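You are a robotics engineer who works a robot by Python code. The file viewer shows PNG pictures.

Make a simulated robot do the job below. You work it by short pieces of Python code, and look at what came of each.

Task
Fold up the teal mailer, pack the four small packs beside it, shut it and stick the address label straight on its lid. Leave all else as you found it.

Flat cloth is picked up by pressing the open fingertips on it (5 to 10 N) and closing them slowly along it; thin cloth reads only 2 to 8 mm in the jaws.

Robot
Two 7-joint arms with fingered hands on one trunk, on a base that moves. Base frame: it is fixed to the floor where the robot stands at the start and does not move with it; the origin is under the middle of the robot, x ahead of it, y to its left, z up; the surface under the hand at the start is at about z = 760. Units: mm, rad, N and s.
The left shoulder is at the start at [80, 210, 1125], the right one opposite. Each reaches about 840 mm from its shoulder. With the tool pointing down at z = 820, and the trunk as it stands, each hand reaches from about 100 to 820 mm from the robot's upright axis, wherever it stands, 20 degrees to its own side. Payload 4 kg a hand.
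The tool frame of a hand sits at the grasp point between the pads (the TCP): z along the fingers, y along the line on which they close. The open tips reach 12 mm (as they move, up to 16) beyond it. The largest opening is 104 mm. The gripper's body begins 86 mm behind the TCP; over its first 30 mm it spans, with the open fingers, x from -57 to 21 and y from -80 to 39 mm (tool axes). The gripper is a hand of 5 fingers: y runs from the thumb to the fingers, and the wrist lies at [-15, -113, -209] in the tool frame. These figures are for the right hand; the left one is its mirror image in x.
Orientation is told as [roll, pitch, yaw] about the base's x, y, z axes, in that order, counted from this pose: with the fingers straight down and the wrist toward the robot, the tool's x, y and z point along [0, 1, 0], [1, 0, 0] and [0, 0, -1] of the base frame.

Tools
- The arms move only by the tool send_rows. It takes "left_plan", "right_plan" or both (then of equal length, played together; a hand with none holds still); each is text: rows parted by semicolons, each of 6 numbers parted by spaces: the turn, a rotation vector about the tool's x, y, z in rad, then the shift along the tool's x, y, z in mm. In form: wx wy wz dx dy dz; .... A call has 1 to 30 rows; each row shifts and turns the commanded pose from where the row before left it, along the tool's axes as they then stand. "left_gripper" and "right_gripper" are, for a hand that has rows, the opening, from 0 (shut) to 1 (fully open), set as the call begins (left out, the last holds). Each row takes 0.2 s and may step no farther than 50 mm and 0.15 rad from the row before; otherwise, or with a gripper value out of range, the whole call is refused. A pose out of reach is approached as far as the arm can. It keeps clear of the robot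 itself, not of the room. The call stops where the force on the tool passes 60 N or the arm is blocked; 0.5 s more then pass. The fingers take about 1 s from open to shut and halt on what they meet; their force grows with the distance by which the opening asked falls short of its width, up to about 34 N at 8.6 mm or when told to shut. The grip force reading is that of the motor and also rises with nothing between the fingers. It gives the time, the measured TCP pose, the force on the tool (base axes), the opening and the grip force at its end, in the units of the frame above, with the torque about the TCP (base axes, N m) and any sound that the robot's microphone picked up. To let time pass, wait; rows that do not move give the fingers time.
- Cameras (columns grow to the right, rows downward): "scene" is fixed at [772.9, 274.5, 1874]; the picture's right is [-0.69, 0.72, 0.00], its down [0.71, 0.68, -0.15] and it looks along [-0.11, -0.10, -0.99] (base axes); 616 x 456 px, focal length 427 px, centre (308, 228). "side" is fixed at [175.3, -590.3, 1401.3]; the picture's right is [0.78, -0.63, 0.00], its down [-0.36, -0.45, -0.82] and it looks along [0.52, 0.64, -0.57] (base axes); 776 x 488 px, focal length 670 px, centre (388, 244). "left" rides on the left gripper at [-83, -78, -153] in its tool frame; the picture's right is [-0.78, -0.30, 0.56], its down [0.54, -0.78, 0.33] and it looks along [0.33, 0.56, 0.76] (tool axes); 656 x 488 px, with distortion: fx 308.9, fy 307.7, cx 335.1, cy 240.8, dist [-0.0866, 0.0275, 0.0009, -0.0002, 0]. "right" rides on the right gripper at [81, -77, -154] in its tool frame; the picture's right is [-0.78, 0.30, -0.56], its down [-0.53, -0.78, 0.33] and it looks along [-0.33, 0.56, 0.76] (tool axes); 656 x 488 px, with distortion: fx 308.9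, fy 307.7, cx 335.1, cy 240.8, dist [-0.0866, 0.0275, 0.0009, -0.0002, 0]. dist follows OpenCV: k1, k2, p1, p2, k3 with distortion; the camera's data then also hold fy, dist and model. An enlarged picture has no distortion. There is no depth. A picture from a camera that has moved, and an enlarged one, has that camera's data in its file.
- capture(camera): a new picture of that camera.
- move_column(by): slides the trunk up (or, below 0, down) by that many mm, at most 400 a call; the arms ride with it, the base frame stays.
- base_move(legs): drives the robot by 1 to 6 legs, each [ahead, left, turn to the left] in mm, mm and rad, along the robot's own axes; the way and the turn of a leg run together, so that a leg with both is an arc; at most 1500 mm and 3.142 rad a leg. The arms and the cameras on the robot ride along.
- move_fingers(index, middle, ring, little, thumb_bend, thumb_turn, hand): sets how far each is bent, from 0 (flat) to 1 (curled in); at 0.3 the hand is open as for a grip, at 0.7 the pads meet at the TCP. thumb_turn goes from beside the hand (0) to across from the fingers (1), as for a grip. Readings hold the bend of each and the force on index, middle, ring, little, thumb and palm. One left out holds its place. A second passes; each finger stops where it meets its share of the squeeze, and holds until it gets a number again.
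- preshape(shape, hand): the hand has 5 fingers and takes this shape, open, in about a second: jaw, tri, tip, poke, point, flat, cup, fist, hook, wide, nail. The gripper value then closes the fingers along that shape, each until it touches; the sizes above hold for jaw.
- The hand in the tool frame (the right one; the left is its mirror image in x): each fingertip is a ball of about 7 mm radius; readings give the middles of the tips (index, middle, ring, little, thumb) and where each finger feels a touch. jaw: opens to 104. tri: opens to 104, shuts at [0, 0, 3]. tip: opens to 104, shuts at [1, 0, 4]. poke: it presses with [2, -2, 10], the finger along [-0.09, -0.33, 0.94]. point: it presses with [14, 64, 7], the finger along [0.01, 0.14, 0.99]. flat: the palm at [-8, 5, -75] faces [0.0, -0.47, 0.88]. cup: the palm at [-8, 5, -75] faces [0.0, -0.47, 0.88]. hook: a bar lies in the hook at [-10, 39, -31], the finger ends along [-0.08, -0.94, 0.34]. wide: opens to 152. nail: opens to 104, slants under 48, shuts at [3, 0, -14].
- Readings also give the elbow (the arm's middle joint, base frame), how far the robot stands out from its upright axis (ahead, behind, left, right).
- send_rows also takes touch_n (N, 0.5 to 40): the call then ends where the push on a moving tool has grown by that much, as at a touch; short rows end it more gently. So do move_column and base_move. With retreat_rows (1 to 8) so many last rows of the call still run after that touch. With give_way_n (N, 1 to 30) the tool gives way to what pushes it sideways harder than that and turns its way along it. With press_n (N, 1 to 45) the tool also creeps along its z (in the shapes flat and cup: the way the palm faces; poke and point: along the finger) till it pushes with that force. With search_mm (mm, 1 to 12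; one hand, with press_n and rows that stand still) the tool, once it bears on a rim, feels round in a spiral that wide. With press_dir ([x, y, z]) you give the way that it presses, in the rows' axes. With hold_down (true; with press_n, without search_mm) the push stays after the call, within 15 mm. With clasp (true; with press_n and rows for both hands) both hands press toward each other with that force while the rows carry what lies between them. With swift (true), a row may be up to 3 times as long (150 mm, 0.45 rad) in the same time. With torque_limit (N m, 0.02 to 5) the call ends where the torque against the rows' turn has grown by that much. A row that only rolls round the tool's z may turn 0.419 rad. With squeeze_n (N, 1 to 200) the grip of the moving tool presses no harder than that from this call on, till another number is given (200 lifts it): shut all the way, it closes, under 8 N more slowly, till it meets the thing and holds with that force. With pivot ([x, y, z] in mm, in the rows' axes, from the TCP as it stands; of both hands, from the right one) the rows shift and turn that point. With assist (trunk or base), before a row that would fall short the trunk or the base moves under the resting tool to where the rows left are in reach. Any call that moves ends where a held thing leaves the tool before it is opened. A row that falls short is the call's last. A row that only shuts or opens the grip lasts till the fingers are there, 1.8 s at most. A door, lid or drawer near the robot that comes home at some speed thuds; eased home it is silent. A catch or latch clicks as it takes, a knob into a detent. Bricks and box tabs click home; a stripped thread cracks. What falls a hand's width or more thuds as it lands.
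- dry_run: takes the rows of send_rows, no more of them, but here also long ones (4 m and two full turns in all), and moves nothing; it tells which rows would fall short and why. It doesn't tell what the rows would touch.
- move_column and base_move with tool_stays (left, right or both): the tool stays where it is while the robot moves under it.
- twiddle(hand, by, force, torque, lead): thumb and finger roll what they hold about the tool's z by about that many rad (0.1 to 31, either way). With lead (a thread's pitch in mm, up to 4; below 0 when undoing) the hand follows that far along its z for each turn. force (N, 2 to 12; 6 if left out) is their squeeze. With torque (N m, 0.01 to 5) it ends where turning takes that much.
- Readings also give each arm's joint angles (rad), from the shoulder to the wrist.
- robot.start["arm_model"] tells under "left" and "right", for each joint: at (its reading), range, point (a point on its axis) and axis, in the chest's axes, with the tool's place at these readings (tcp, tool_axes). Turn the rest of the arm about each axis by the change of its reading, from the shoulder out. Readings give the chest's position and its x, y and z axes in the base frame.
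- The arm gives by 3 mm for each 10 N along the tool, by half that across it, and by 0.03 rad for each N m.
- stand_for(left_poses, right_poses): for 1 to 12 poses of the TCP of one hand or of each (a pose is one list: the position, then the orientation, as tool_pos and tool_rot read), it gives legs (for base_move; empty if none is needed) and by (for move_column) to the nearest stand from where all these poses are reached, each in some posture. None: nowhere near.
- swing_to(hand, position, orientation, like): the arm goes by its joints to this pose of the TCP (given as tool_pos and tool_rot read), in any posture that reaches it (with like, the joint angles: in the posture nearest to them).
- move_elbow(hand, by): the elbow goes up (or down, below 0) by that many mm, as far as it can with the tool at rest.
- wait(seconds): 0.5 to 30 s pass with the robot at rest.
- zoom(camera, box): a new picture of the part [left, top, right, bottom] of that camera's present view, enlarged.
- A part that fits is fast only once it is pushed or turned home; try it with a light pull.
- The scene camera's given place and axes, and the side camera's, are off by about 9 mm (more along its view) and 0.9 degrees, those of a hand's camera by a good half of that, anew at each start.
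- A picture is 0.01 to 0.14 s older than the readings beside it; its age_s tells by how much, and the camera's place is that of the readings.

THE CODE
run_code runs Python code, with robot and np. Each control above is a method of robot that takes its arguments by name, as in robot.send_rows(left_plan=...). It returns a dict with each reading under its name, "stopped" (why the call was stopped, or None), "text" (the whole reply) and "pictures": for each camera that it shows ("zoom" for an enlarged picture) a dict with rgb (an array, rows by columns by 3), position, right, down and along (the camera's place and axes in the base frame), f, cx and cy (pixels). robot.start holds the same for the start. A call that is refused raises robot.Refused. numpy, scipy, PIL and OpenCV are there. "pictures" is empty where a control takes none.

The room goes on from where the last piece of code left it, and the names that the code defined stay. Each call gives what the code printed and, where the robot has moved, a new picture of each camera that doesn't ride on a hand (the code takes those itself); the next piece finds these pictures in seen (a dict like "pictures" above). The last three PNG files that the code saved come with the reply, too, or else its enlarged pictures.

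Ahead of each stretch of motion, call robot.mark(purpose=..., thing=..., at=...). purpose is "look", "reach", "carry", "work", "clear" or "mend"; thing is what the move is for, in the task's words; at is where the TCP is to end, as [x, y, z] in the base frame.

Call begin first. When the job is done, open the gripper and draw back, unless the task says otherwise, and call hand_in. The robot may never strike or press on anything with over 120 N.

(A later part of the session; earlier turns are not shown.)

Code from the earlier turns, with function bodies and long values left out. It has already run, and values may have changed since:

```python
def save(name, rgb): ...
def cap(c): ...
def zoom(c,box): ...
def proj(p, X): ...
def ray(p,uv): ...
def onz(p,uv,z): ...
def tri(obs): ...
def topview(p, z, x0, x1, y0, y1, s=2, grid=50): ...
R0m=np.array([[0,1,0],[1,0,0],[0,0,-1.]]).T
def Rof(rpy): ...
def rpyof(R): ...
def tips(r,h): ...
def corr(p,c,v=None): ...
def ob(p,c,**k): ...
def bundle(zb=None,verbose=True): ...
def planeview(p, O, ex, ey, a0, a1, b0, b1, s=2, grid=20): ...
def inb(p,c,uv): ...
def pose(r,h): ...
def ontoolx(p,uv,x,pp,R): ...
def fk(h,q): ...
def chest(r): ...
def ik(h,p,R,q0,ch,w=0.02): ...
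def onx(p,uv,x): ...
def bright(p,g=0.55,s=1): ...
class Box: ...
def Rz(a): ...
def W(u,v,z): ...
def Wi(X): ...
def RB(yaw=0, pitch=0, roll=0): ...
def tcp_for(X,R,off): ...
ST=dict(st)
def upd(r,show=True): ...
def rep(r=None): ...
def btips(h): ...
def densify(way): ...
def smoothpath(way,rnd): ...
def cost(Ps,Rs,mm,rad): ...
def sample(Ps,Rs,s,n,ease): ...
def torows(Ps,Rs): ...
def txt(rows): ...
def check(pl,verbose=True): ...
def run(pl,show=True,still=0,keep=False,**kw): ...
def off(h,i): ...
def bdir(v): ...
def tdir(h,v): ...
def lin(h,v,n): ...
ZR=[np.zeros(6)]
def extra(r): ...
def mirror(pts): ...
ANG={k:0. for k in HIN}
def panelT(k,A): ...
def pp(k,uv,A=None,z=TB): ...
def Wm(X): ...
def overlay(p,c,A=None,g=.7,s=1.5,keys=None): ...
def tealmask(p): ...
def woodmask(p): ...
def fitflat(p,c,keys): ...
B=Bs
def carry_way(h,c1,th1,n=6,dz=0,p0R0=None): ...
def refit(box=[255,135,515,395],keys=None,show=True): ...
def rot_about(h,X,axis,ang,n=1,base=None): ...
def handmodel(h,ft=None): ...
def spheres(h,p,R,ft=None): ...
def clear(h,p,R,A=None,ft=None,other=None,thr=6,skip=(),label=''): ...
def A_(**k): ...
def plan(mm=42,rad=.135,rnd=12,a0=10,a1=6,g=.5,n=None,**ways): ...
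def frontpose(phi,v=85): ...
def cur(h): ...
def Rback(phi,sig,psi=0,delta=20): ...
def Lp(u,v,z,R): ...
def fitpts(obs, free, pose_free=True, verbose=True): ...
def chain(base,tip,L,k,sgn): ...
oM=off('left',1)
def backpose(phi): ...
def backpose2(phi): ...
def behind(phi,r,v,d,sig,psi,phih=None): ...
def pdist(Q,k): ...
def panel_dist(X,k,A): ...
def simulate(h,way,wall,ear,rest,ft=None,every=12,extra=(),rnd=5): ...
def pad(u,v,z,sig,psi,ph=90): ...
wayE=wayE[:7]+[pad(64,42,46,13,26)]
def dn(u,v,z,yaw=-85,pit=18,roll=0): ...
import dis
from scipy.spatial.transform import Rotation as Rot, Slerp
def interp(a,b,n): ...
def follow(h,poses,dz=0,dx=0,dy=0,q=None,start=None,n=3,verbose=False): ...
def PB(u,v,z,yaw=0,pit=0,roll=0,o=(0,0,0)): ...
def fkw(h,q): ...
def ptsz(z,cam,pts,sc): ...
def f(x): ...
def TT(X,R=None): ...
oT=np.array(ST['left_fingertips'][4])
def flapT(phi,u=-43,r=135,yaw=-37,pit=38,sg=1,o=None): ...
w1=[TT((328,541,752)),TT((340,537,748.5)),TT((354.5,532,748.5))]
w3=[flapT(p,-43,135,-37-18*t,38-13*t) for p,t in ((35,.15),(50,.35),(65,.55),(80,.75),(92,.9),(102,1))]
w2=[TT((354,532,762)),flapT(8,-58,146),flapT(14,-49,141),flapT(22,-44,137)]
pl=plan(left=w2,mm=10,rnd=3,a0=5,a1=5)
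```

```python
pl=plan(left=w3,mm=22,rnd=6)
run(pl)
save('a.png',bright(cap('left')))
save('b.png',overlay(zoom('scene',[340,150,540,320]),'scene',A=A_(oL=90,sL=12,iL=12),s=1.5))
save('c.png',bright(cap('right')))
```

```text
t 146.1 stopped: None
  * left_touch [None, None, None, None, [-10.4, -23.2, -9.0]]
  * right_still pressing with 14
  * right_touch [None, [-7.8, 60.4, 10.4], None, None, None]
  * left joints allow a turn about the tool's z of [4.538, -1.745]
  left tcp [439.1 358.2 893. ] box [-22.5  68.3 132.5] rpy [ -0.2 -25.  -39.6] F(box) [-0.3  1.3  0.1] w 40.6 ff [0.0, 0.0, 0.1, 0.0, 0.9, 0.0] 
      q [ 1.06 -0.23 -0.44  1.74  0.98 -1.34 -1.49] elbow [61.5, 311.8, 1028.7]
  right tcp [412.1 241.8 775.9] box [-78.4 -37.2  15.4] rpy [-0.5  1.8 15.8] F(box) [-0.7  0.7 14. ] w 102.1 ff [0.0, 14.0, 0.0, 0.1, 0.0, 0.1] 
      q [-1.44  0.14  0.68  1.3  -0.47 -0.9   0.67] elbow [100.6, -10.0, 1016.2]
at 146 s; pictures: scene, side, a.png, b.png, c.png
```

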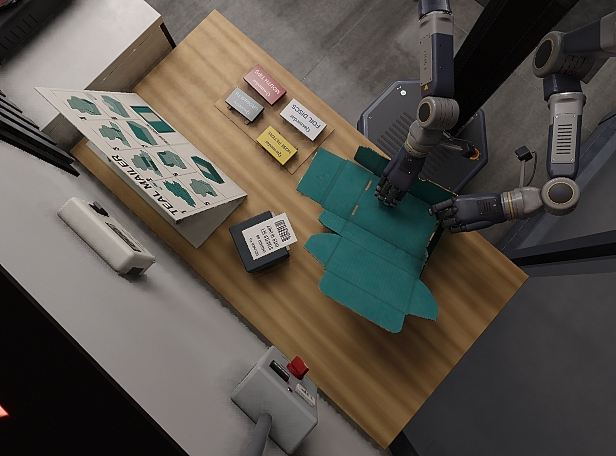

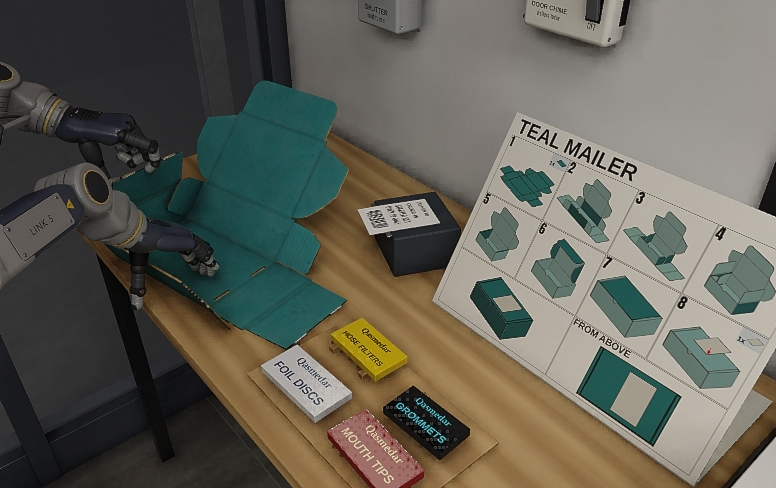

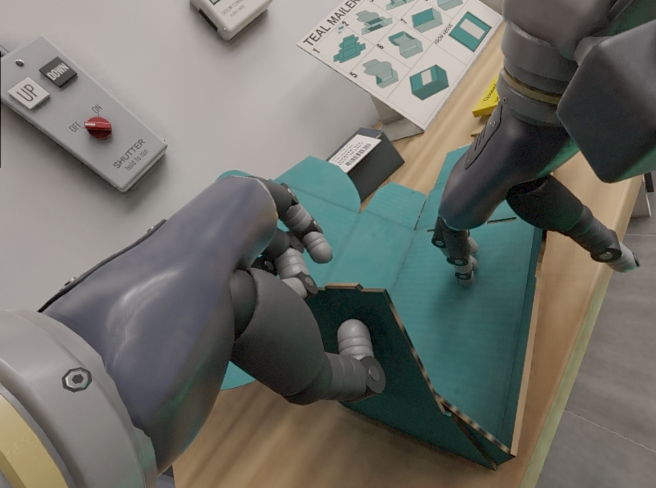

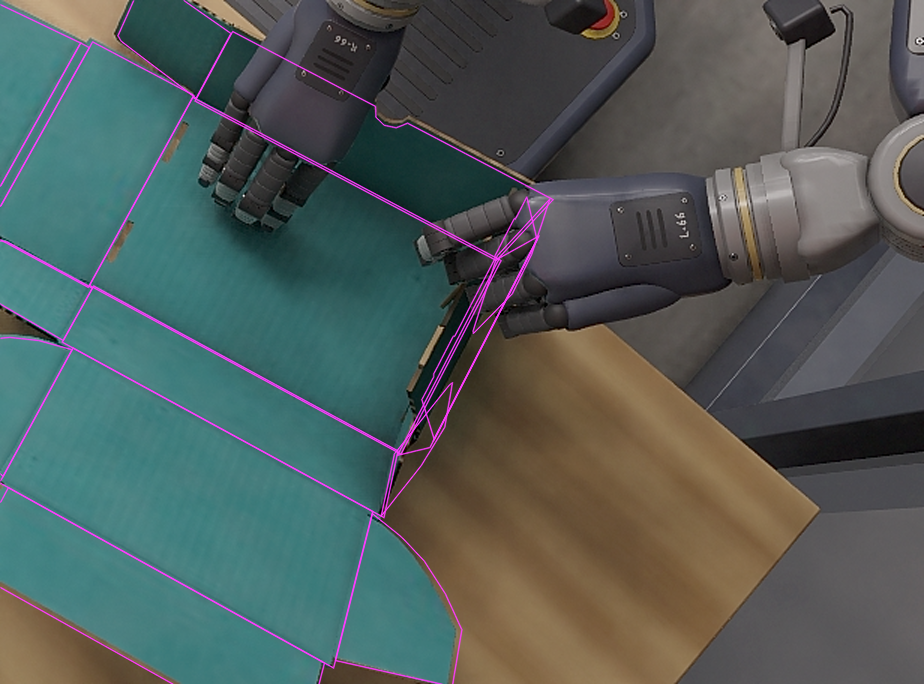

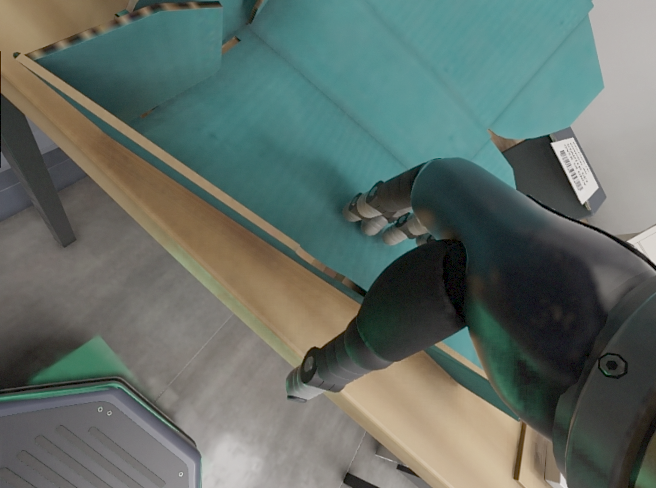

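```python
def eul(R):
    M=Rz(B.th).T@R@R0m.T; y,p,r=Rot.from_matrix(M).as_euler('ZYX',degrees=True); return np.round([y,-p,r])
for p,R in wayE: print(Wi(p+R@oM).round(),eul(R))
ftJ3=[[-6,23,5],[11,23,5],[28,24,1],[43,24,-14],[0,-23,3]]
Aup=A_(front=90,back=90,oL=48,efR=88,ebR=88)
for u,v,yaw in ((-15,50,-45),(-10,45,-35),(-12,55,-40)):
    clear('left',*PB(u,v,14,yaw),A=Aup,ft=ftJ3,thr=15,label=str((u,v,yaw)),skip=('base',),other=cur('right'))
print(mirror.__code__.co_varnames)
dis.dis(pad)
dis.dis(Rback)
```

```text
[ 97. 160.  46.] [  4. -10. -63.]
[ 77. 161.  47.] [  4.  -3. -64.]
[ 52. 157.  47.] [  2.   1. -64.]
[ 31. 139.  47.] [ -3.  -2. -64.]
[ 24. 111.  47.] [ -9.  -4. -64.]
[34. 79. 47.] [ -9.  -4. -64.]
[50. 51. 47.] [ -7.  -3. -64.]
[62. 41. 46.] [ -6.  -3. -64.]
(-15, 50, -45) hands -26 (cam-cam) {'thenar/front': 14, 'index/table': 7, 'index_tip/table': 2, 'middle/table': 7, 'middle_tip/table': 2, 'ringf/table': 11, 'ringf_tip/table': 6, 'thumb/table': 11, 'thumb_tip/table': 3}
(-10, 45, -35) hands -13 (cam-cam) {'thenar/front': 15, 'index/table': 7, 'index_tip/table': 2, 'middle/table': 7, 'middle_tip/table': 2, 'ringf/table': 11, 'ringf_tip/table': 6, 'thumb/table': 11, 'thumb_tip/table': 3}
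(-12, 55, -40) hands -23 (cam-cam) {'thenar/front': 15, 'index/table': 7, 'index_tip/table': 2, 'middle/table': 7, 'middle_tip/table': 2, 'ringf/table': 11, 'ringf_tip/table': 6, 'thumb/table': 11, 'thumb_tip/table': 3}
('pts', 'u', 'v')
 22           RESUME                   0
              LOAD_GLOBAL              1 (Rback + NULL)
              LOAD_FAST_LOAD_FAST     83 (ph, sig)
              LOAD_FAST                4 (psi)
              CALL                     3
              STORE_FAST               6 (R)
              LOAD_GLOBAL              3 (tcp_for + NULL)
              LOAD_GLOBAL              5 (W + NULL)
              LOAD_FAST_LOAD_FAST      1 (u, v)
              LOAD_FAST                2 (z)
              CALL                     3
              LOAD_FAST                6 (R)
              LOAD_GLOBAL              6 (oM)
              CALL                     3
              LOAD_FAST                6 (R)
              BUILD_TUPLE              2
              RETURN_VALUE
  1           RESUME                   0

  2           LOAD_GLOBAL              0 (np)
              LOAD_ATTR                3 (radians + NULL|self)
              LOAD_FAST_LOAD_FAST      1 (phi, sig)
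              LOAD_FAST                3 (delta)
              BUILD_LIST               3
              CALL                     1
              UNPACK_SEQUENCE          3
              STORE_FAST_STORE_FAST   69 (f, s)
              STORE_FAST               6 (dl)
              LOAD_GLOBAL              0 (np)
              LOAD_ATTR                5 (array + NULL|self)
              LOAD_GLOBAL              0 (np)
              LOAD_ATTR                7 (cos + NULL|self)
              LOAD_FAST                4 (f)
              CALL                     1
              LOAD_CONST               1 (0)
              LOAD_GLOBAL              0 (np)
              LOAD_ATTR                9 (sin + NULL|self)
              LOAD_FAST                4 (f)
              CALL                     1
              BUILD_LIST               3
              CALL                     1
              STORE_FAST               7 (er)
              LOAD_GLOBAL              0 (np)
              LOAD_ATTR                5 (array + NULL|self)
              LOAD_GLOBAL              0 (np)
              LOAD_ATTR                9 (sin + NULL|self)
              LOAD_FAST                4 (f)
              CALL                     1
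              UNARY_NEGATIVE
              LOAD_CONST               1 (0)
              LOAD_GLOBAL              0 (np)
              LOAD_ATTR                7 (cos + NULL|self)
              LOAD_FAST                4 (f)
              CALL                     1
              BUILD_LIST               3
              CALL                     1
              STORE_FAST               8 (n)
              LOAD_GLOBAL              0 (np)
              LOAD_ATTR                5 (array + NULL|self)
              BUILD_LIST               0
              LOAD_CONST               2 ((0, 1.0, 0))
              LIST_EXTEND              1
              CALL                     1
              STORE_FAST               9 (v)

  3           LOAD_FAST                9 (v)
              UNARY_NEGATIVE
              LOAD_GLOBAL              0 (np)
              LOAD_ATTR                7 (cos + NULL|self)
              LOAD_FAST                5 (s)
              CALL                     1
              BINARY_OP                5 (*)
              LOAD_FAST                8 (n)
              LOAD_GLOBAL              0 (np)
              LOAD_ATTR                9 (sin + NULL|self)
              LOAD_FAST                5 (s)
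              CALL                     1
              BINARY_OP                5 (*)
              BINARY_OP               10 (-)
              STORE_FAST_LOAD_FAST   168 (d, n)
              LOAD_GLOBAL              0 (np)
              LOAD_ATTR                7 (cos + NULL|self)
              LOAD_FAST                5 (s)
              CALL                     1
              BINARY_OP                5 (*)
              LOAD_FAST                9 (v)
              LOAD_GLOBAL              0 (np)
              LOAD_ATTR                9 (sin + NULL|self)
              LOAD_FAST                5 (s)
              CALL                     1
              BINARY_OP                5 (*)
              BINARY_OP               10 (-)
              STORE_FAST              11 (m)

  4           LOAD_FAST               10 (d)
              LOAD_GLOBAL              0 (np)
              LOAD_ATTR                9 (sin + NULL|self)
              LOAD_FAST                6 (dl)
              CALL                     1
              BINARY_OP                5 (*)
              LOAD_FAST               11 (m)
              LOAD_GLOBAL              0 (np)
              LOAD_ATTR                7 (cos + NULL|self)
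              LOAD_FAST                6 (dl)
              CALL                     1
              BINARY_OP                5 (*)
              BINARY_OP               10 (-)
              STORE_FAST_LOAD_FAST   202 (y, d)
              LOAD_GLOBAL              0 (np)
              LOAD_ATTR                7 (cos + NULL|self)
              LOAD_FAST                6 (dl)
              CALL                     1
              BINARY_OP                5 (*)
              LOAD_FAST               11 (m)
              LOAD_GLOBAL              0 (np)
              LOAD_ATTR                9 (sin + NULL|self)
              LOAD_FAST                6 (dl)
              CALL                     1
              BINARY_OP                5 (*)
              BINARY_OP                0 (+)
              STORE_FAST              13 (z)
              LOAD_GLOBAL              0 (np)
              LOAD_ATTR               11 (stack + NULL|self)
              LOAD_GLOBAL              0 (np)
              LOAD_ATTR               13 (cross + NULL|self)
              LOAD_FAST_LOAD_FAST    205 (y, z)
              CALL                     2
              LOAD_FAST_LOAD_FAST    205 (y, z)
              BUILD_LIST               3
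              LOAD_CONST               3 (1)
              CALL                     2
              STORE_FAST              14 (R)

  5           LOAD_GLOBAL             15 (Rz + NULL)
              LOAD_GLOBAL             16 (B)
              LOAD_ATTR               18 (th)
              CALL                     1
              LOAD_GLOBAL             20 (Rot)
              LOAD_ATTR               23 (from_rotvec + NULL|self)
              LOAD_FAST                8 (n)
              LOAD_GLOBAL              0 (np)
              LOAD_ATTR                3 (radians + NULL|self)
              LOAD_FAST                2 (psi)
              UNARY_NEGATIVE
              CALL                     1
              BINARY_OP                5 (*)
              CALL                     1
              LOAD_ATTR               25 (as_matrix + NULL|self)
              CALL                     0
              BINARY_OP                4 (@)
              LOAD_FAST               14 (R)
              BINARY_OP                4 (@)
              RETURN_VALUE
at 146 s; pictures: none, as the robot has not moved
```

```python
def TB(u,v,z,yaw,pit,roll=0,o=None): return PB(u,v,z,yaw,pit,roll,oT if o is None else o)
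w=[flapT(88,-43,136,-53,26),TB(-43,152,140,-50,26),TB(-43,156,182,-48,20),PB(-20,95,185,-42,6)]
pl=plan(left=w,mm=28); check(pl)
robot.mark(purpose='clear',thing='left side flap of the teal mailer',at=list(w[-1][0].round()))
run(pl,show=False)
robot.mark(purpose='reach',thing='base of the teal mailer, to hold it',at=list(W(-12,55,14).round()))
upd(robot.preshape(shape='jaw',hand='left'))
print(ST['left_fingertips'],ST['left_bend'])
save('a.png',overlay(zoom('scene',[300,140,540,320]),'scene',A=A_(oL=50,sL=5,iL=5),s=1.5))
save('b.png',overlay(zoom('side',[60,60,380,360]),'side',A=A_(oL=50,sL=5,iL=5),s=1.5))
```

```text
left 8 rows; max err 0.0 0.0 elbow ymax 349.0 wrist ymax 538.0 elbow zmin 1019.0 q end [ 0.9  -0.1  -0.5   2.01  0.51 -1.42 -0.83]
every row is in reach
left fingertips at the last pose, as now bent (base frame): [[457.0, 372.0, 964.0], [431.0, 397.0, 993.0], [435.0, 413.0, 1002.0], [439.0, 424.0, 1008.0], [407.0, 395.0, 959.0]]
t 149.0 stopped: None
  * right_still pressing with 14
  * right_touch [None, [-7.9, 59.9, 11.0], None, None, None]
  left tcp [433.7 385.1 948. ] box [-20.8  95.7 187.5] rpy [  0.   -5.8 -26.9] F(box) [-0.4 -0.2  0.3] w 95.0 ff [0.1, 0.0, 0.0, 0.0, 0.0, 0.0] 
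      q [ 0.98 -0.11 -0.59  2.02  0.5  -1.43 -0.83] elbow [72.1, 347.0, 1021.5]
  right tcp [412.  242.  775.9] box [-78.5 -37.   15.4] rpy [-0.4  1.8 15.8] F(box) [-0.5  0.3 13.9] w 102.2 ff [0.1, 13.6, 0.0, 0.0, 0.0, 0.0] 
      q [-1.45  0.14  0.68  1.3  -0.46 -0.9   0.67] elbow [103.0, -9.0, 1019.6]
[[-5.4, 56.0, 3.3], [10.8, 55.4, 3.4], [27.3, 50.5, 2.2], [42.9, 50.1, -14.4], [-2.5, -57.9, 2.2]] [0.31, 0.33, 0.37, 0.39, 0.35, 0.97]
Traceback (most recent call last):
  File "code96", line 9, in <module>
    save('a.png',overlay(zoom('scene',[300,140,540,320]),'scene',A=A_(oL=50,sL=5,iL=5),s=1.5))
                 ~~~~~~~^^^^^^^^^^^^^^^^^^^^^^^^^^^^^^^^^^^^^^^^^^^^^^^^^^^^^^^^^^^^^^^^^^^^^
  File "code27", line 31, in overlay
    X=Wm(pp(k,pts,A))
         ~~^^^^^^^^^
  File "code27", line 25, in pp
    Rk,tk=panelT(k,A or ANG); uv=np.atleast_2d(np.array(uv,float)); return np.c_[uv,np.full(len(uv),z)]@Rk.T+tk
          ~~~~~~^^^^^^^^^^^^
  File "code27", line 22, in panelT
    par,h,ax=HIN[k]; Rp,tp=panelT(par,A); h=np.array([h[0],h[1],TB/2]); Rk=Rot.from_rotvec(np.radians(A[k])*np.array(ax,float)).as_matrix()
                                                                ~~^~
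TypeError: unsupported operand type(s) for /: 'function' and 'int'
at 149 s; pictures: scene, side, 302_zoom.png
```

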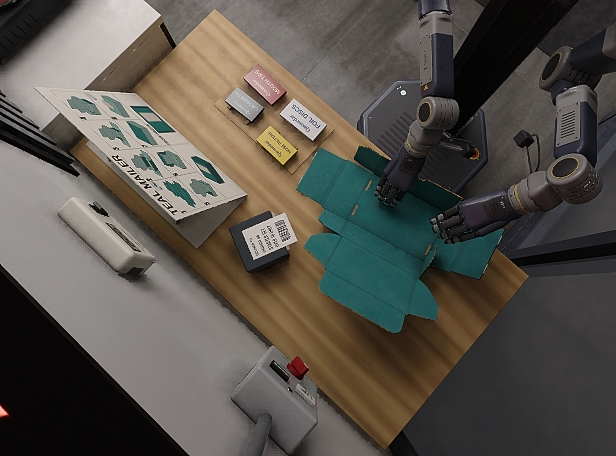

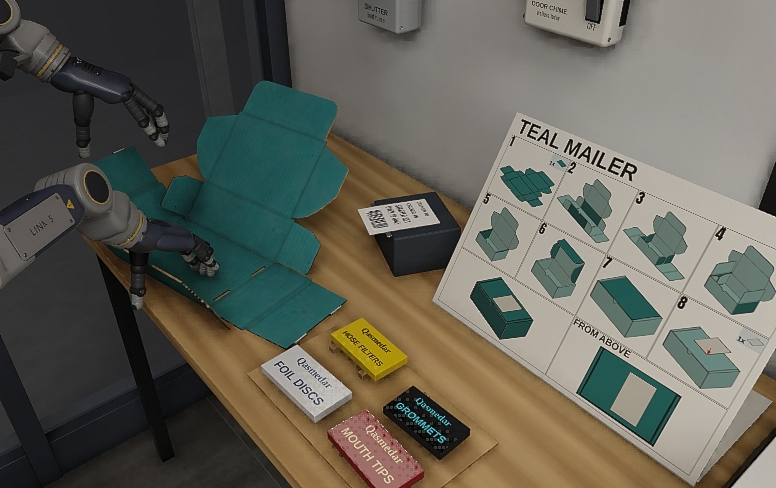

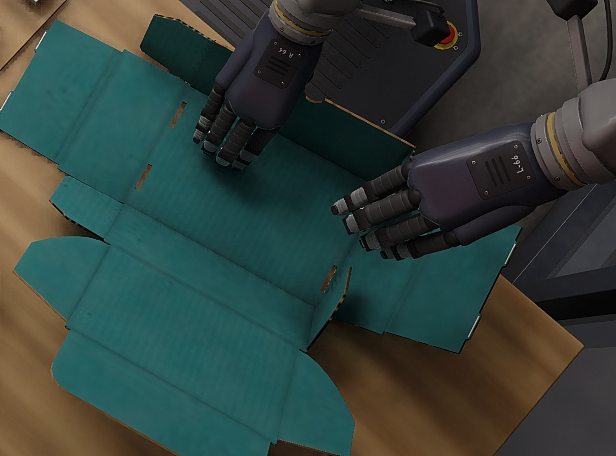

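```python
TB=2.7
import builtins, types
used=set()
def allnames(co):
    out=set(i.argval for i in dis.get_instructions(co) if i.opname=='LOAD_GLOBAL')
    for c in co.co_consts:
        if isinstance(c,types.CodeType): out|=allnames(c)
    return out
for k_,v_ in list(globals().items()):
    if isinstance(v_,types.FunctionType) and v_.__code__.co_filename.startswith('code'): used|=allnames(v_.__code__)
print({n:type(globals().get(n)).__name__ for n in sorted(used) if not hasattr(builtins,n) and not isinstance(globals().get(n),(types.FunctionType,types.ModuleType))})
save('a.png',overlay(zoom('scene',[300,140,540,320]),'scene',A=A_(oL=45,sL=2,iL=2),s=1.5))
save('b.png',overlay(zoom('side',[60,60,380,360]),'side',A=A_(oL=45,sL=2,iL=2),s=1.5))
```

```text
{'AM': 'dict', 'ANCH': 'list', 'ANG': 'dict', 'B': 'Box', 'C0': 'ndarray', 'CAL': 'dict', 'CMD': 'dict', 'HIN': 'dict', 'OBS': 'list', 'PAN': 'dict', 'PH': 'list', 'R0m': 'ndarray', 'Rot': 'type', 'Rs': 'ndarray', 'ST': 'dict', 'Slerp': 'type', 'TB': 'float', 'ZT': 'float64', '_hm': 'dict', 'cKDTree': 'type', 'eu': 'ndarray', 'ev': 'ndarray', 'm': 'list', 'mod': 'ndarray', 'oM': 'ndarray', 'oT': 'ndarray', 'robot': 'Robot', 'st': 'dict'}
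at 149 s; pictures: a.png, b.png
```

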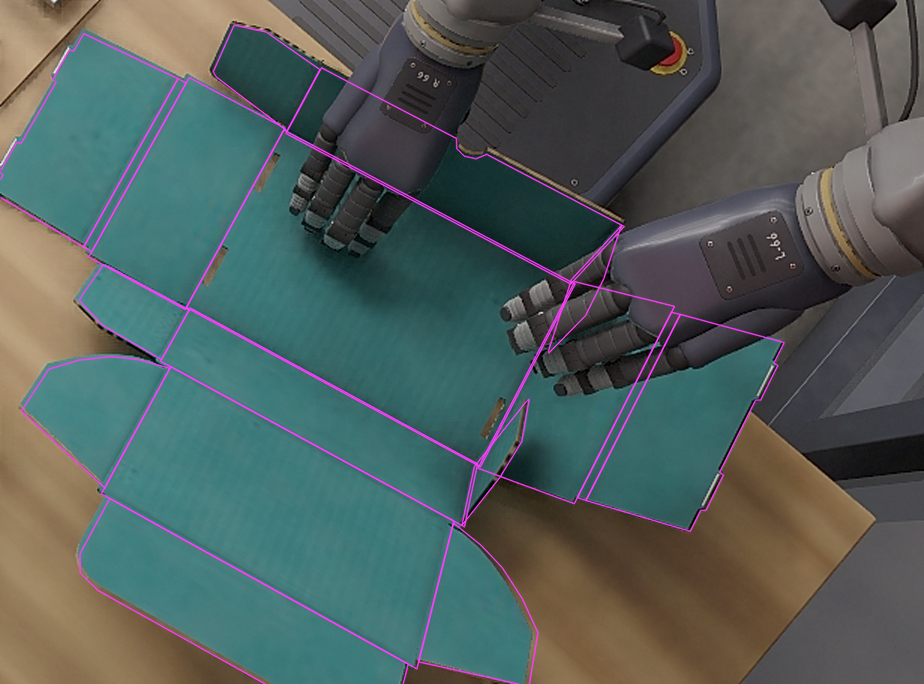

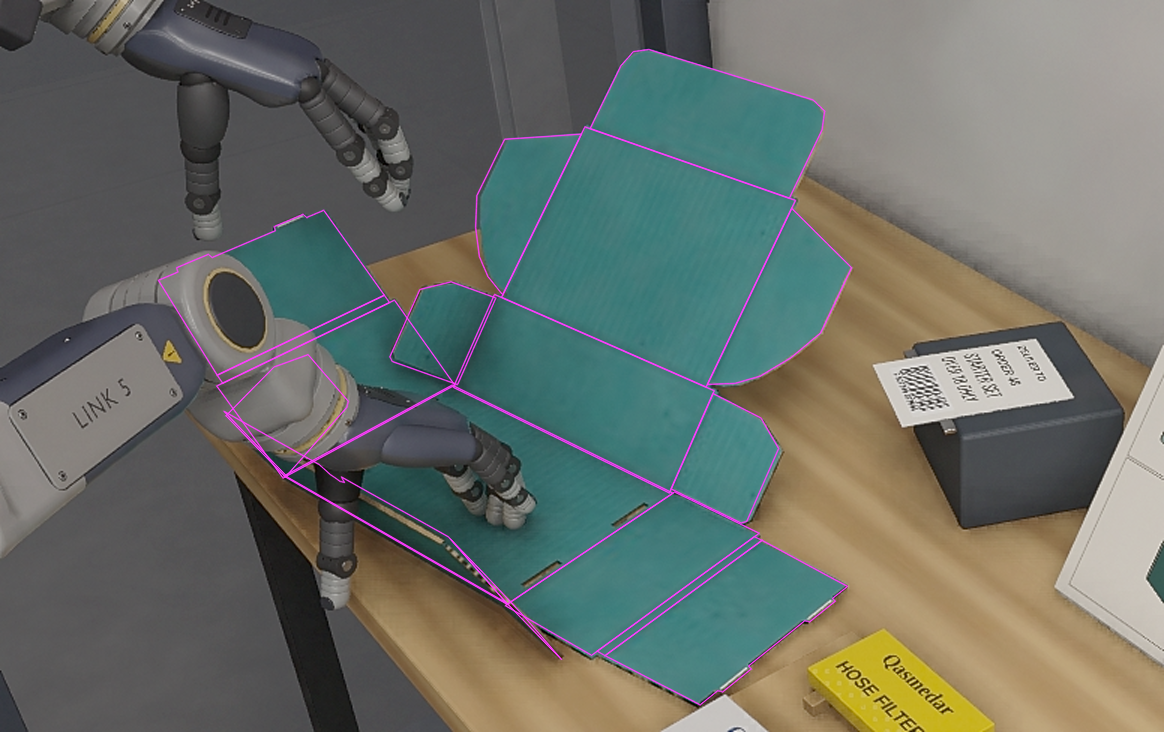

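```python
ANG.update(oL=45,sL=2,iL=2)
oMR=oM*np.array([-1,1,1])
def dnR(u,v,z,yaw=85,pit=18,roll=0): return PB(u,v,z,yaw,pit,roll,oMR)
wr=[PB(-79,-50,45,0,0),PB(-85,-110,95,14,4),dnR(-110,-166,125,45,14),dnR(-146,-168,112,62,18)]
wl=[PB(-18,85,172,-42,4),PB(-14,62,120,-40,0),PB(-12,55,21,-40,0)]
pl=plan(left=wl,right=wr,mm=30); check(pl)
def rowsclear(pl,ftl=None,ftr=None,thr=10,A=None,skip=()):
    hs=list(pl.keys()); n=len(pl[hs[0]][0])
    for i in range(n):
        for h in hs:
            oh='left' if h=='right' else 'right'
            oth=(pl[oh][0][i],pl[oh][1][i]) if oh in pl else cur(oh)
            clear(h,pl[h][0][i],pl[h][1][i],A=A,ft=ftl if h=='left' else ftr,other=oth,thr=thr,label='%d %s %s'%(i,h[0],Wi(pl[h][0][i]).round()),skip=skip)
rowsclear(pl,ftl=ftJ3)
```

```text
left 13 rows; max err 0.0 0.0 elbow ymax 350.0 wrist ymax 459.0 elbow zmin 1018.0 q end [ 0.87 -0.13 -0.66  1.51  0.39 -0.92 -0.84]
right 13 rows; max err 0.0 0.0 elbow ymax -6.0 wrist ymax 200.0 elbow zmin 1014.0 q end [-1.28 -0.45  1.03  1.69  1.33 -1.12 -1.38]
every row is in reach
left fingertips at the last pose, as now bent (base frame): [[501.0, 319.0, 777.0], [512.0, 332.0, 777.0], [515.0, 348.0, 780.0], [521.0, 363.0, 798.0], [401.0, 373.0, 778.0]]
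right fingertips at the last pose, as now bent (base frame): [[369.0, 138.0, 882.0], [386.0, 134.0, 881.0], [402.0, 129.0, 885.0], [416.0, 120.0, 902.0], [350.0, 29.0, 849.0]]
0 l [-21.  96. 188.] hands 96 (thumb-cam) {}
0 r [-78. -37.  11.] hands 89 (cam-thumb_tip) {'index/base': 2, 'index_tip/base': -4, 'middle/base': 1, 'middle_tip/base': -6, 'ringf/base': 4, 'ringf_tip/base': -2, 'thenar/front': 5, 'thumb/front': 1, 'index/table': 5, 'index_tip/table': -1, 'middle/table': 3, 'middle_tip/table': -3, 'ringf/table': 7, 'ringf_tip/table': 1}
1 l [-20.  91. 181.] hands 98 (thumb-cam) {}
1 r [-79. -43.  25.] hands 92 (cam-thumb) {'middle_tip/base': 9, 'thumb/front': 6}
2 l [-18.  85. 170.] hands 84 (cam-cam) {}
2 r [-80. -56.  49.] hands 84 (cam-cam) {}
3 l [-17.  77. 154.] hands 74 (cam-cam) {}
3 r [-82. -79.  69.] hands 74 (cam-cam) {}
4 l [-15.  70. 137.] hands 78 (cam-cam) {}
4 r [ -84. -101.   88.] hands 78 (cam-cam) {}
5 l [-14.  64. 119.] hands 103 (cam-cam) {}
5 r [ -93. -120.  100.] hands 103 (cam-cam) {}
6 l [-14.  61. 101.] hands 130 (index-index) {}
6 r [-103. -134.  107.] hands 129 (index-index) {}
7 l [-13.  59.  83.] hands 144 (index-index_tip) {}
7 r [-114. -148.  114.] hands 143 (index_tip-index) {}
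8 l [-13.  58.  65.] hands 151 (cam-index) {}
8 r [-125. -162.  120.] hands 151 (index-cam) {}
9 l [-13.  57.  50.] hands 150 (cam-index) {}
9 r [-138. -172.  122.] hands 150 (index-cam) {}
10 l [-12.  56.  39.] hands 148 (cam-index) {}
10 r [-150. -175.  116.] hands 148 (index-cam) {}
11 l [-12.  56.  31.] hands 147 (cam-index) {}
11 r [-157. -177.  113.] hands 147 (index-cam) {}
12 l [-12.  55.  25.] hands 147 (cam-index) {}
12 r [-162. -178.  111.] hands 147 (index-cam) {}
13 l [-12.  55.  21.] hands 147 (cam-index) {'index_tip/base': 6, 'middle_tip/base': 6, 'ringf_tip/base': 10, 'thumb_tip/base': 7, 'index_tip/table': 9, 'middle_tip/table': 9, 'thumb_tip/table': 10}
13 r [-165. -178.  110.] hands 147 (index-cam) {}
at 149 s; pictures: scene, side
```

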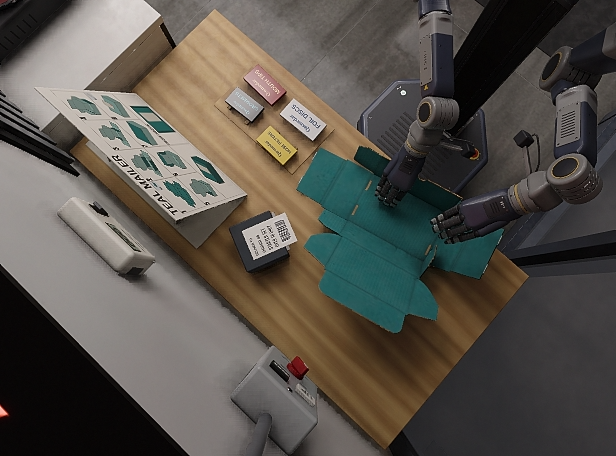

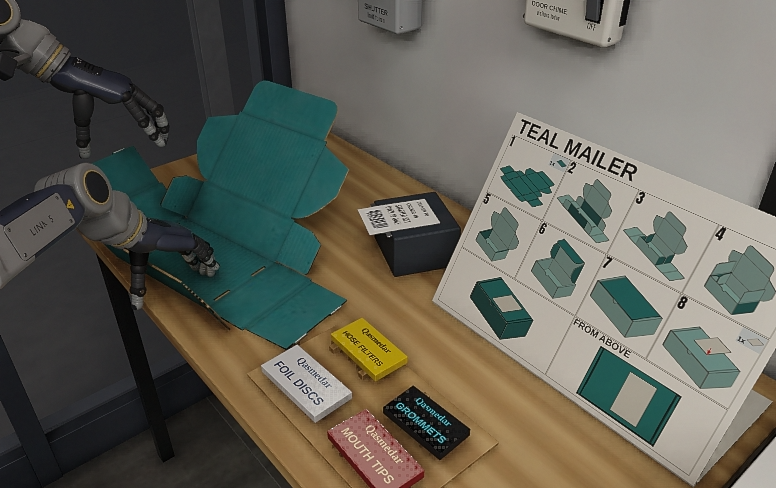

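```python
wr[0]=PB(-78.5,-38,42,0,0)
pl=plan(left=wl,right=wr,mm=30)
robot.mark(purpose='reach',thing='base of the teal mailer, to hold it, and its front-right ear',at=list(wl[-1][0].round()))
run(pl,left_gripper=0.3,show=False)
print(ST['left_fingertips'])
robot.mark(purpose='work',thing='hold the teal mailer down',at=list(W(-12,55,13).round()))
r=robot.send_rows(left_plan=lin('left',[0,0,-5],2)+'; '+ZR+'; '+ZR+'; '+ZR if isinstance(lin('left',[0,0,-5],2),str) else txt(np.vstack([lin('left',[0,0,-5],2),np.zeros((3,6))])),press_n=12,hold_down=True); upd(r)
save('a.png',overlay(zoom('scene',[280,120,540,340]),'scene',s=1.5))
```

```text
[[-6.2, 21.9, 3.3], [11.6, 21.6, 2.7], [27.3, 23.1, -0.3], [43.1, 24.1, -11.5], [-0.1, -22.4, 2.4]]
t 154.3 stopped: None
  * left_mean force [-1.09, -0.23, 13.85]
  * left_still pressing with 12
  * left_touch [[-9.4, 22.0, 11.7], None, None, None, [-4.1, -24.4, 11.1]]
  * right_mean force [0.02, 0.32, -0.13]
  * left joints allow a turn about the tool's z of [2.967, -1.745]
  left tcp [454.9 347.8 774.5] box [-9.9 54.2 14. ] rpy [  0.1  -0.4 -25.4] F(box) [0.7 0.  9.6] w 31.4 ff [7.6, 0.0, 0.0, 0.0, 1.5, 0.0] 
      q [ 0.87 -0.13 -0.65  1.48  0.41 -0.9  -0.86] elbow [64.8, 347.3, 1019.5]
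  right tcp [361.7  81.4 868.7] box [-168.3 -179.3  108.2] rpy [  0.3 -17.3  76.7] F(box) [0.2 0.1 0.1] w 102.2 ff [0.0, 0.0, 0.1, 0.0, 0.0, 0.1] 
      q [-1.58 -0.74  0.98  1.7   1.58 -0.78 -1.32] elbow [93.8, -247.8, 1101.2]
at 154 s; pictures: scene, side, a.png
```

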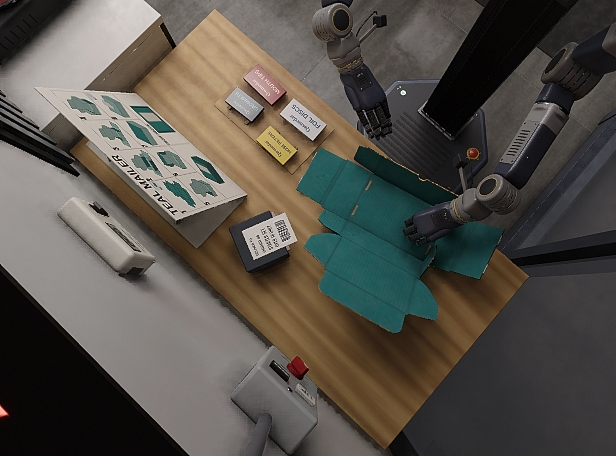

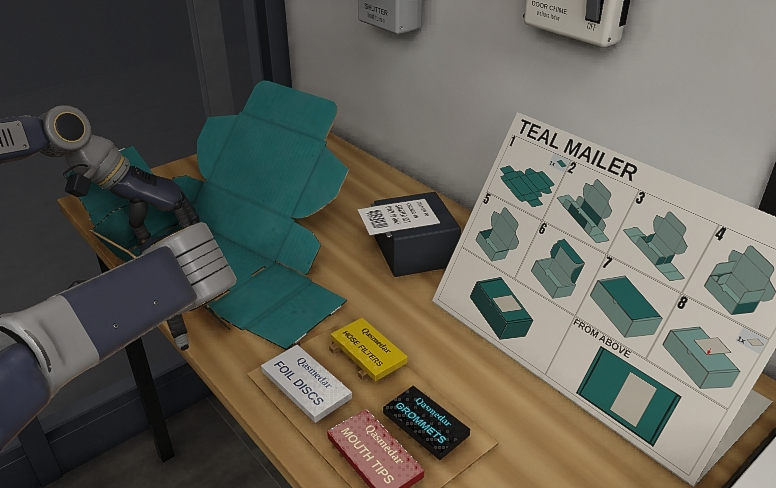

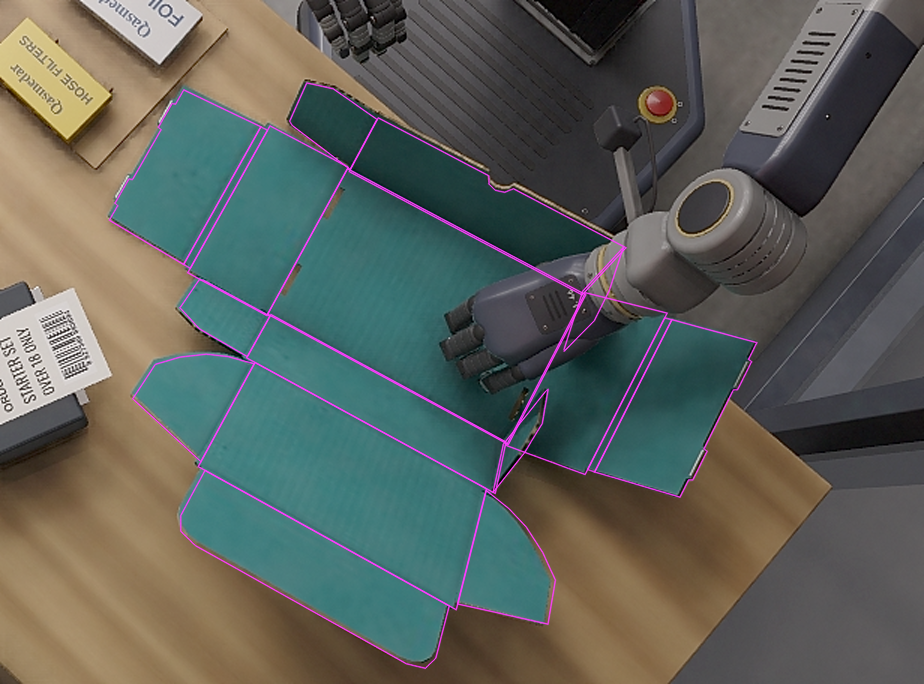

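```python
robot.mark(purpose='reach',thing='front-right ear of the teal mailer',at=list(dnR(-146,-166,42,62)[0].round()))
upd(robot.move_fingers(index=0.5,middle=0.62,ring=0.63,little=0.55,thumb_bend=0,thumb_turn=0,hand='right'))
print(ST['right_fingertips'])
ftH=[[6.3,28,7.7],[-11.1,17.9,3.3],[-29,16,0.3],[-43.2,30,-12.3],[106.8,-46.6,-89.7]]
arcR=[dnR(-146,-166,45,62),dnR(-120,-166,40,66),dnR(-86,-164,38,72),dnR(-55,-152,37,76),dnR(-36,-130,37,78),dnR(-30,-106,37,78),dnR(-38,-90,37,78),dnR(-53,-83,37,78)]
simulate('right',arcR,'front','efR',70,ft=ftH,every=10)
pl=plan(right=arcR,mm=20); check(pl)
```

```text
t 155.6 stopped: None
  * left_mean force [1.59, -1.29, 11.24]
  * left_still pressing with 12
  * left_touch [[-9.8, 23.7, 12.2], [6.9, 22.2, 11.8], None, None, [-3.9, -25.3, 11.6]]
  * right_mean force [-0.24, -0.2, -0.12]
  left tcp [456.1 346.9 775.4] box [-8.9 53.  14.9] rpy [  0.2  -0.4 -25.3] F(box) [ 0.6 -1.1 14.4] w 31.9 ff [3.8, 0.7, 0.0, 0.1, 9.2, 0.1] 
      q [ 0.87 -0.12 -0.65  1.48  0.41 -0.9  -0.86] elbow [66.6, 346.1, 1019.2]
  right tcp [361.9  81.1 868.7] box [-168.2 -179.7  108.2] rpy [  0.5 -17.3  76.7] F(box) [1.  0.3 0.5] w 109.8 ff [0.0, 0.1, 0.0, 0.0, 0.1, 0.0] 
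      q [-1.58 -0.74  0.98  1.7   1.58 -0.78 -1.32] elbow [93.8, -247.8, 1101.2]
[[6.3, 35.9, 5.1], [-11.0, 17.1, 4.3], [-27.6, 17.0, 0.8], [-43.6, 31.9, -11.8], [60.0, -72.5, -22.1]]
[-168. -180.  108.] wall 69 ear -5 | hands 166 (index-cam) {}
[-167. -178.   79.] wall 70 ear 0 | hands 170 (index-cam) {}
[-165. -177.   49.] wall 70 ear 0 | hands 177 (index-cam) {}
[-142. -177.   39.] wall 72 ear 5 | hands 179 (index-cam) {'little/efR': 1, 'little_tip/efR': 0}
[-113. -177.   37.] wall 79 ear 28 | hands 179 (index-cam) {'little/efR': 0}
[ -84. -171.   35.] wall 80 ear 52 | hands 165 (middle-index) {'little/efR': 0}
[ -60. -155.   35.] wall 81 ear 78 | hands 142 (middle-index) {'index/efR': 0, 'middle/efR': 0}
[ -48. -130.   35.] wall 70 ear 39 | hands 113 (middle-index) {}
[ -56. -104.   35.] wall 70 ear 39 | hands 93 (middle-index) {}
[-68. -98.  35.] wall 70 ear 39 | hands 91 (little-index) {}
right 14 rows; max err 18.2 0.36 elbow ymax -72.0 wrist ymax 10.0 elbow zmin 1016.0 q end [-1.87 -0.08  1.57  1.31  1.13 -0.96 -1.73]
every row is in reach
right fingertips at the last pose, as now bent (base frame): [[431.0, 222.0, 802.0], [449.0, 205.0, 797.0], [466.0, 205.0, 800.0], [480.0, 216.0, 817.0], [382.0, 108.0, 793.0]]
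at 156 s; pictures: scene, side
```

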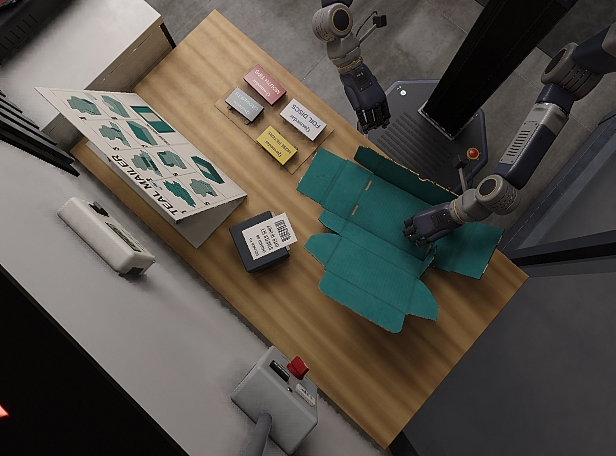

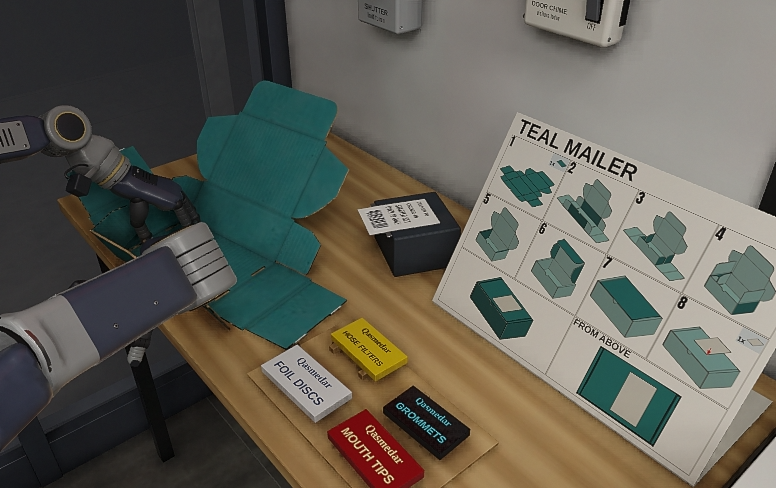

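```python
arcR=[dnR(-146,-166,45,62),dnR(-120,-165,40,66),dnR(-88,-162,38,72),dnR(-59,-150,37,76),dnR(-41,-129,37,78),dnR(-35,-106,37,78),dnR(-42,-90,37,78),dnR(-54,-83,37,78)]
simulate('right',arcR,'front','efR',70,ft=ftH,every=5)
pl=plan(right=arcR,mm=20); check(pl)
```

```text
[-168. -180.  108.] wall 69 ear -5 | hands 166 (index-cam) {}
[-167. -179.   93.] wall 70 ear 0 | hands 168 (index-cam) {}
[-167. -178.   79.] wall 70 ear 0 | hands 170 (index-cam) {}
[-166. -177.   64.] wall 70 ear 0 | hands 173 (index-cam) {}
[-165. -177.   49.] wall 70 ear 0 | hands 177 (index-cam) {}
[-156. -176.   41.] wall 70 ear 0 | hands 179 (index-cam) {}
[-142. -177.   39.] wall 71 ear 6 | hands 178 (index-cam) {'little/efR': 1, 'little_tip/efR': 0}
[-128. -176.   37.] wall 76 ear 17 | hands 178 (index-cam) {'little/efR': 0}
[-113. -176.   37.] wall 86 ear 21 | hands 178 (index-cam) {'little/efR': 0}
[ -99. -173.   36.] wall 86 ear 35 | hands 174 (middle-index) {'little/efR': 0}
[ -85. -168.   35.] wall 81 ear 53 | hands 163 (middle-index) {'little/efR': 0}
[ -72. -161.   35.] wall 79 ear 65 | hands 152 (middle-index) {'middle/efR': 0, 'ringf/efR': 0, 'little/efR': 0}
[ -62. -151.   35.] wall 69 ear 40 | hands 138 (middle-index) {'index/efR': 1, 'index_tip/efR': 0, 'middle_tip/efR': 1}
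[ -55. -138.   35.] wall 70 ear 41 | hands 124 (middle-index) {}
[ -52. -124.   35.] wall 70 ear 41 | hands 109 (middle-index) {}
[ -55. -111.   35.] wall 70 ear 41 | hands 98 (middle-index) {}
[ -65. -101.   35.] wall 70 ear 41 | hands 93 (little-index) {}
[-69. -98.  35.] wall 70 ear 41 | hands 91 (little-index) {}
right 13 rows; max err 16.9 0.34 elbow ymax -72.0 wrist ymax 10.0 elbow zmin 1016.0 q end [-1.87 -0.09  1.57  1.31  1.13 -0.96 -1.72]
every row is in reach
right fingertips at the last pose, as now bent (base frame): [[430.0, 222.0, 802.0], [447.0, 205.0, 797.0], [464.0, 205.0, 800.0], [479.0, 216.0, 817.0], [381.0, 108.0, 793.0]]
at 156 s; pictures: scene, side
```

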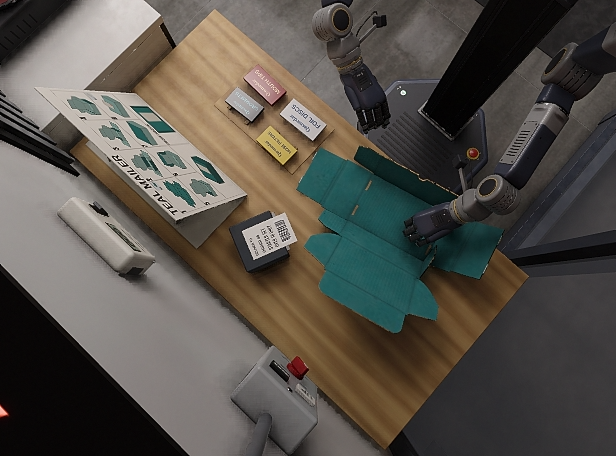

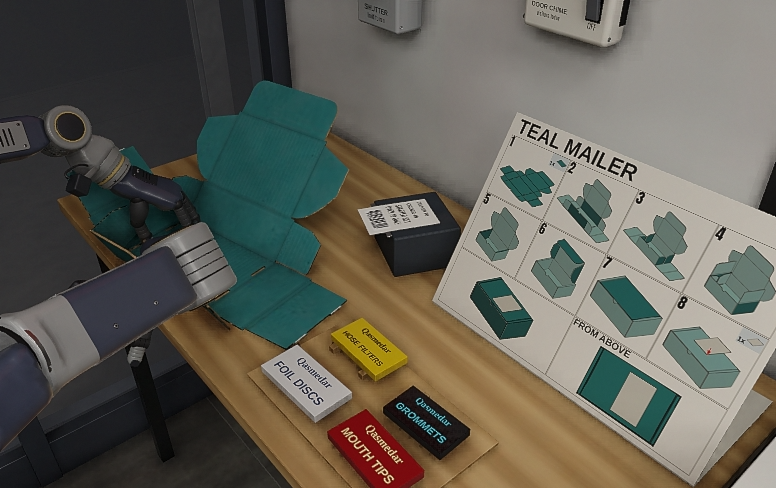

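```python
arcR=[dnR(-146,-166,47,62),dnR(-120,-165,42,66),dnR(-88,-162,40,72),dnR(-58,-150,40,76),dnR(-39,-129,40,78),dnR(-33,-106,40,78),dnR(-41,-90,40,78),dnR(-55,-83,39,78)]
pl=plan(right=arcR,mm=19); r_=robot.dry_run(right_plan=txt(torows(*pl['right']))) if False else None
check(pl)
robot.mark(purpose='work',thing='fold the front-right ear of the teal mailer',at=list(arcR[-1][0].round()))
run(pl)
save('a.png',overlay(zoom('scene',[300,120,500,300]),'scene',A=A_(front=62,efR=166),s=1.5))
save('b.png',bright(cap('left')))
```

```text
right 14 rows; max err 17.3 0.35 elbow ymax -72.0 wrist ymax 9.0 elbow zmin 1016.0 q end [-1.87 -0.09  1.57  1.31  1.13 -0.97 -1.72]
every row is in reach
right fingertips at the last pose, as now bent (base frame): [[429.0, 222.0, 804.0], [446.0, 204.0, 799.0], [463.0, 204.0, 802.0], [478.0, 215.0, 819.0], [380.0, 107.0, 796.0]]
t 156.3 stopped: stopped in row 1 (left hand): the held thing left the tool; the commanded pose is now the measured one
  * left_still pressing with 12
  * left_touch [[-10.2, 24.7, 12.6], None, None, None, [-3.0, -27.2, 12.0]]
  * right joints allow a turn about the tool's z of [2.967, -0.524]
  * stopped in row 1 (left hand) the held thing left the tool; the commanded pose is now the measured one
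  left tcp [456.  346.5 775.5] box [-9.1 52.7 15. ] rpy [  0.1  -0.4 -25.3] F(box) [ 1.7 -1.6 11.3] w 33.3 ff [1.3, 0.0, 0.0, 0.0, 9.8, 0.0] 
      q [ 0.87 -0.13 -0.66  1.48  0.41 -0.9  -0.86] elbow [66.6, 346.1, 1019.2]
  right tcp [362.   81.2 868.6] box [-168.1 -179.6  108.1] rpy [  0.5 -17.3  76.7] F(box) [0.2 0.4 1.1] w 124.9 ff [0.0, 0.0, 0.0, 0.1, 0.0, 0.1] 
      q [-1.58 -0.74  0.98  1.7   1.58 -0.78 -1.32] elbow [93.8, -247.8, 1101.2]
at 156 s; pictures: scene, side, a.png, b.png
```

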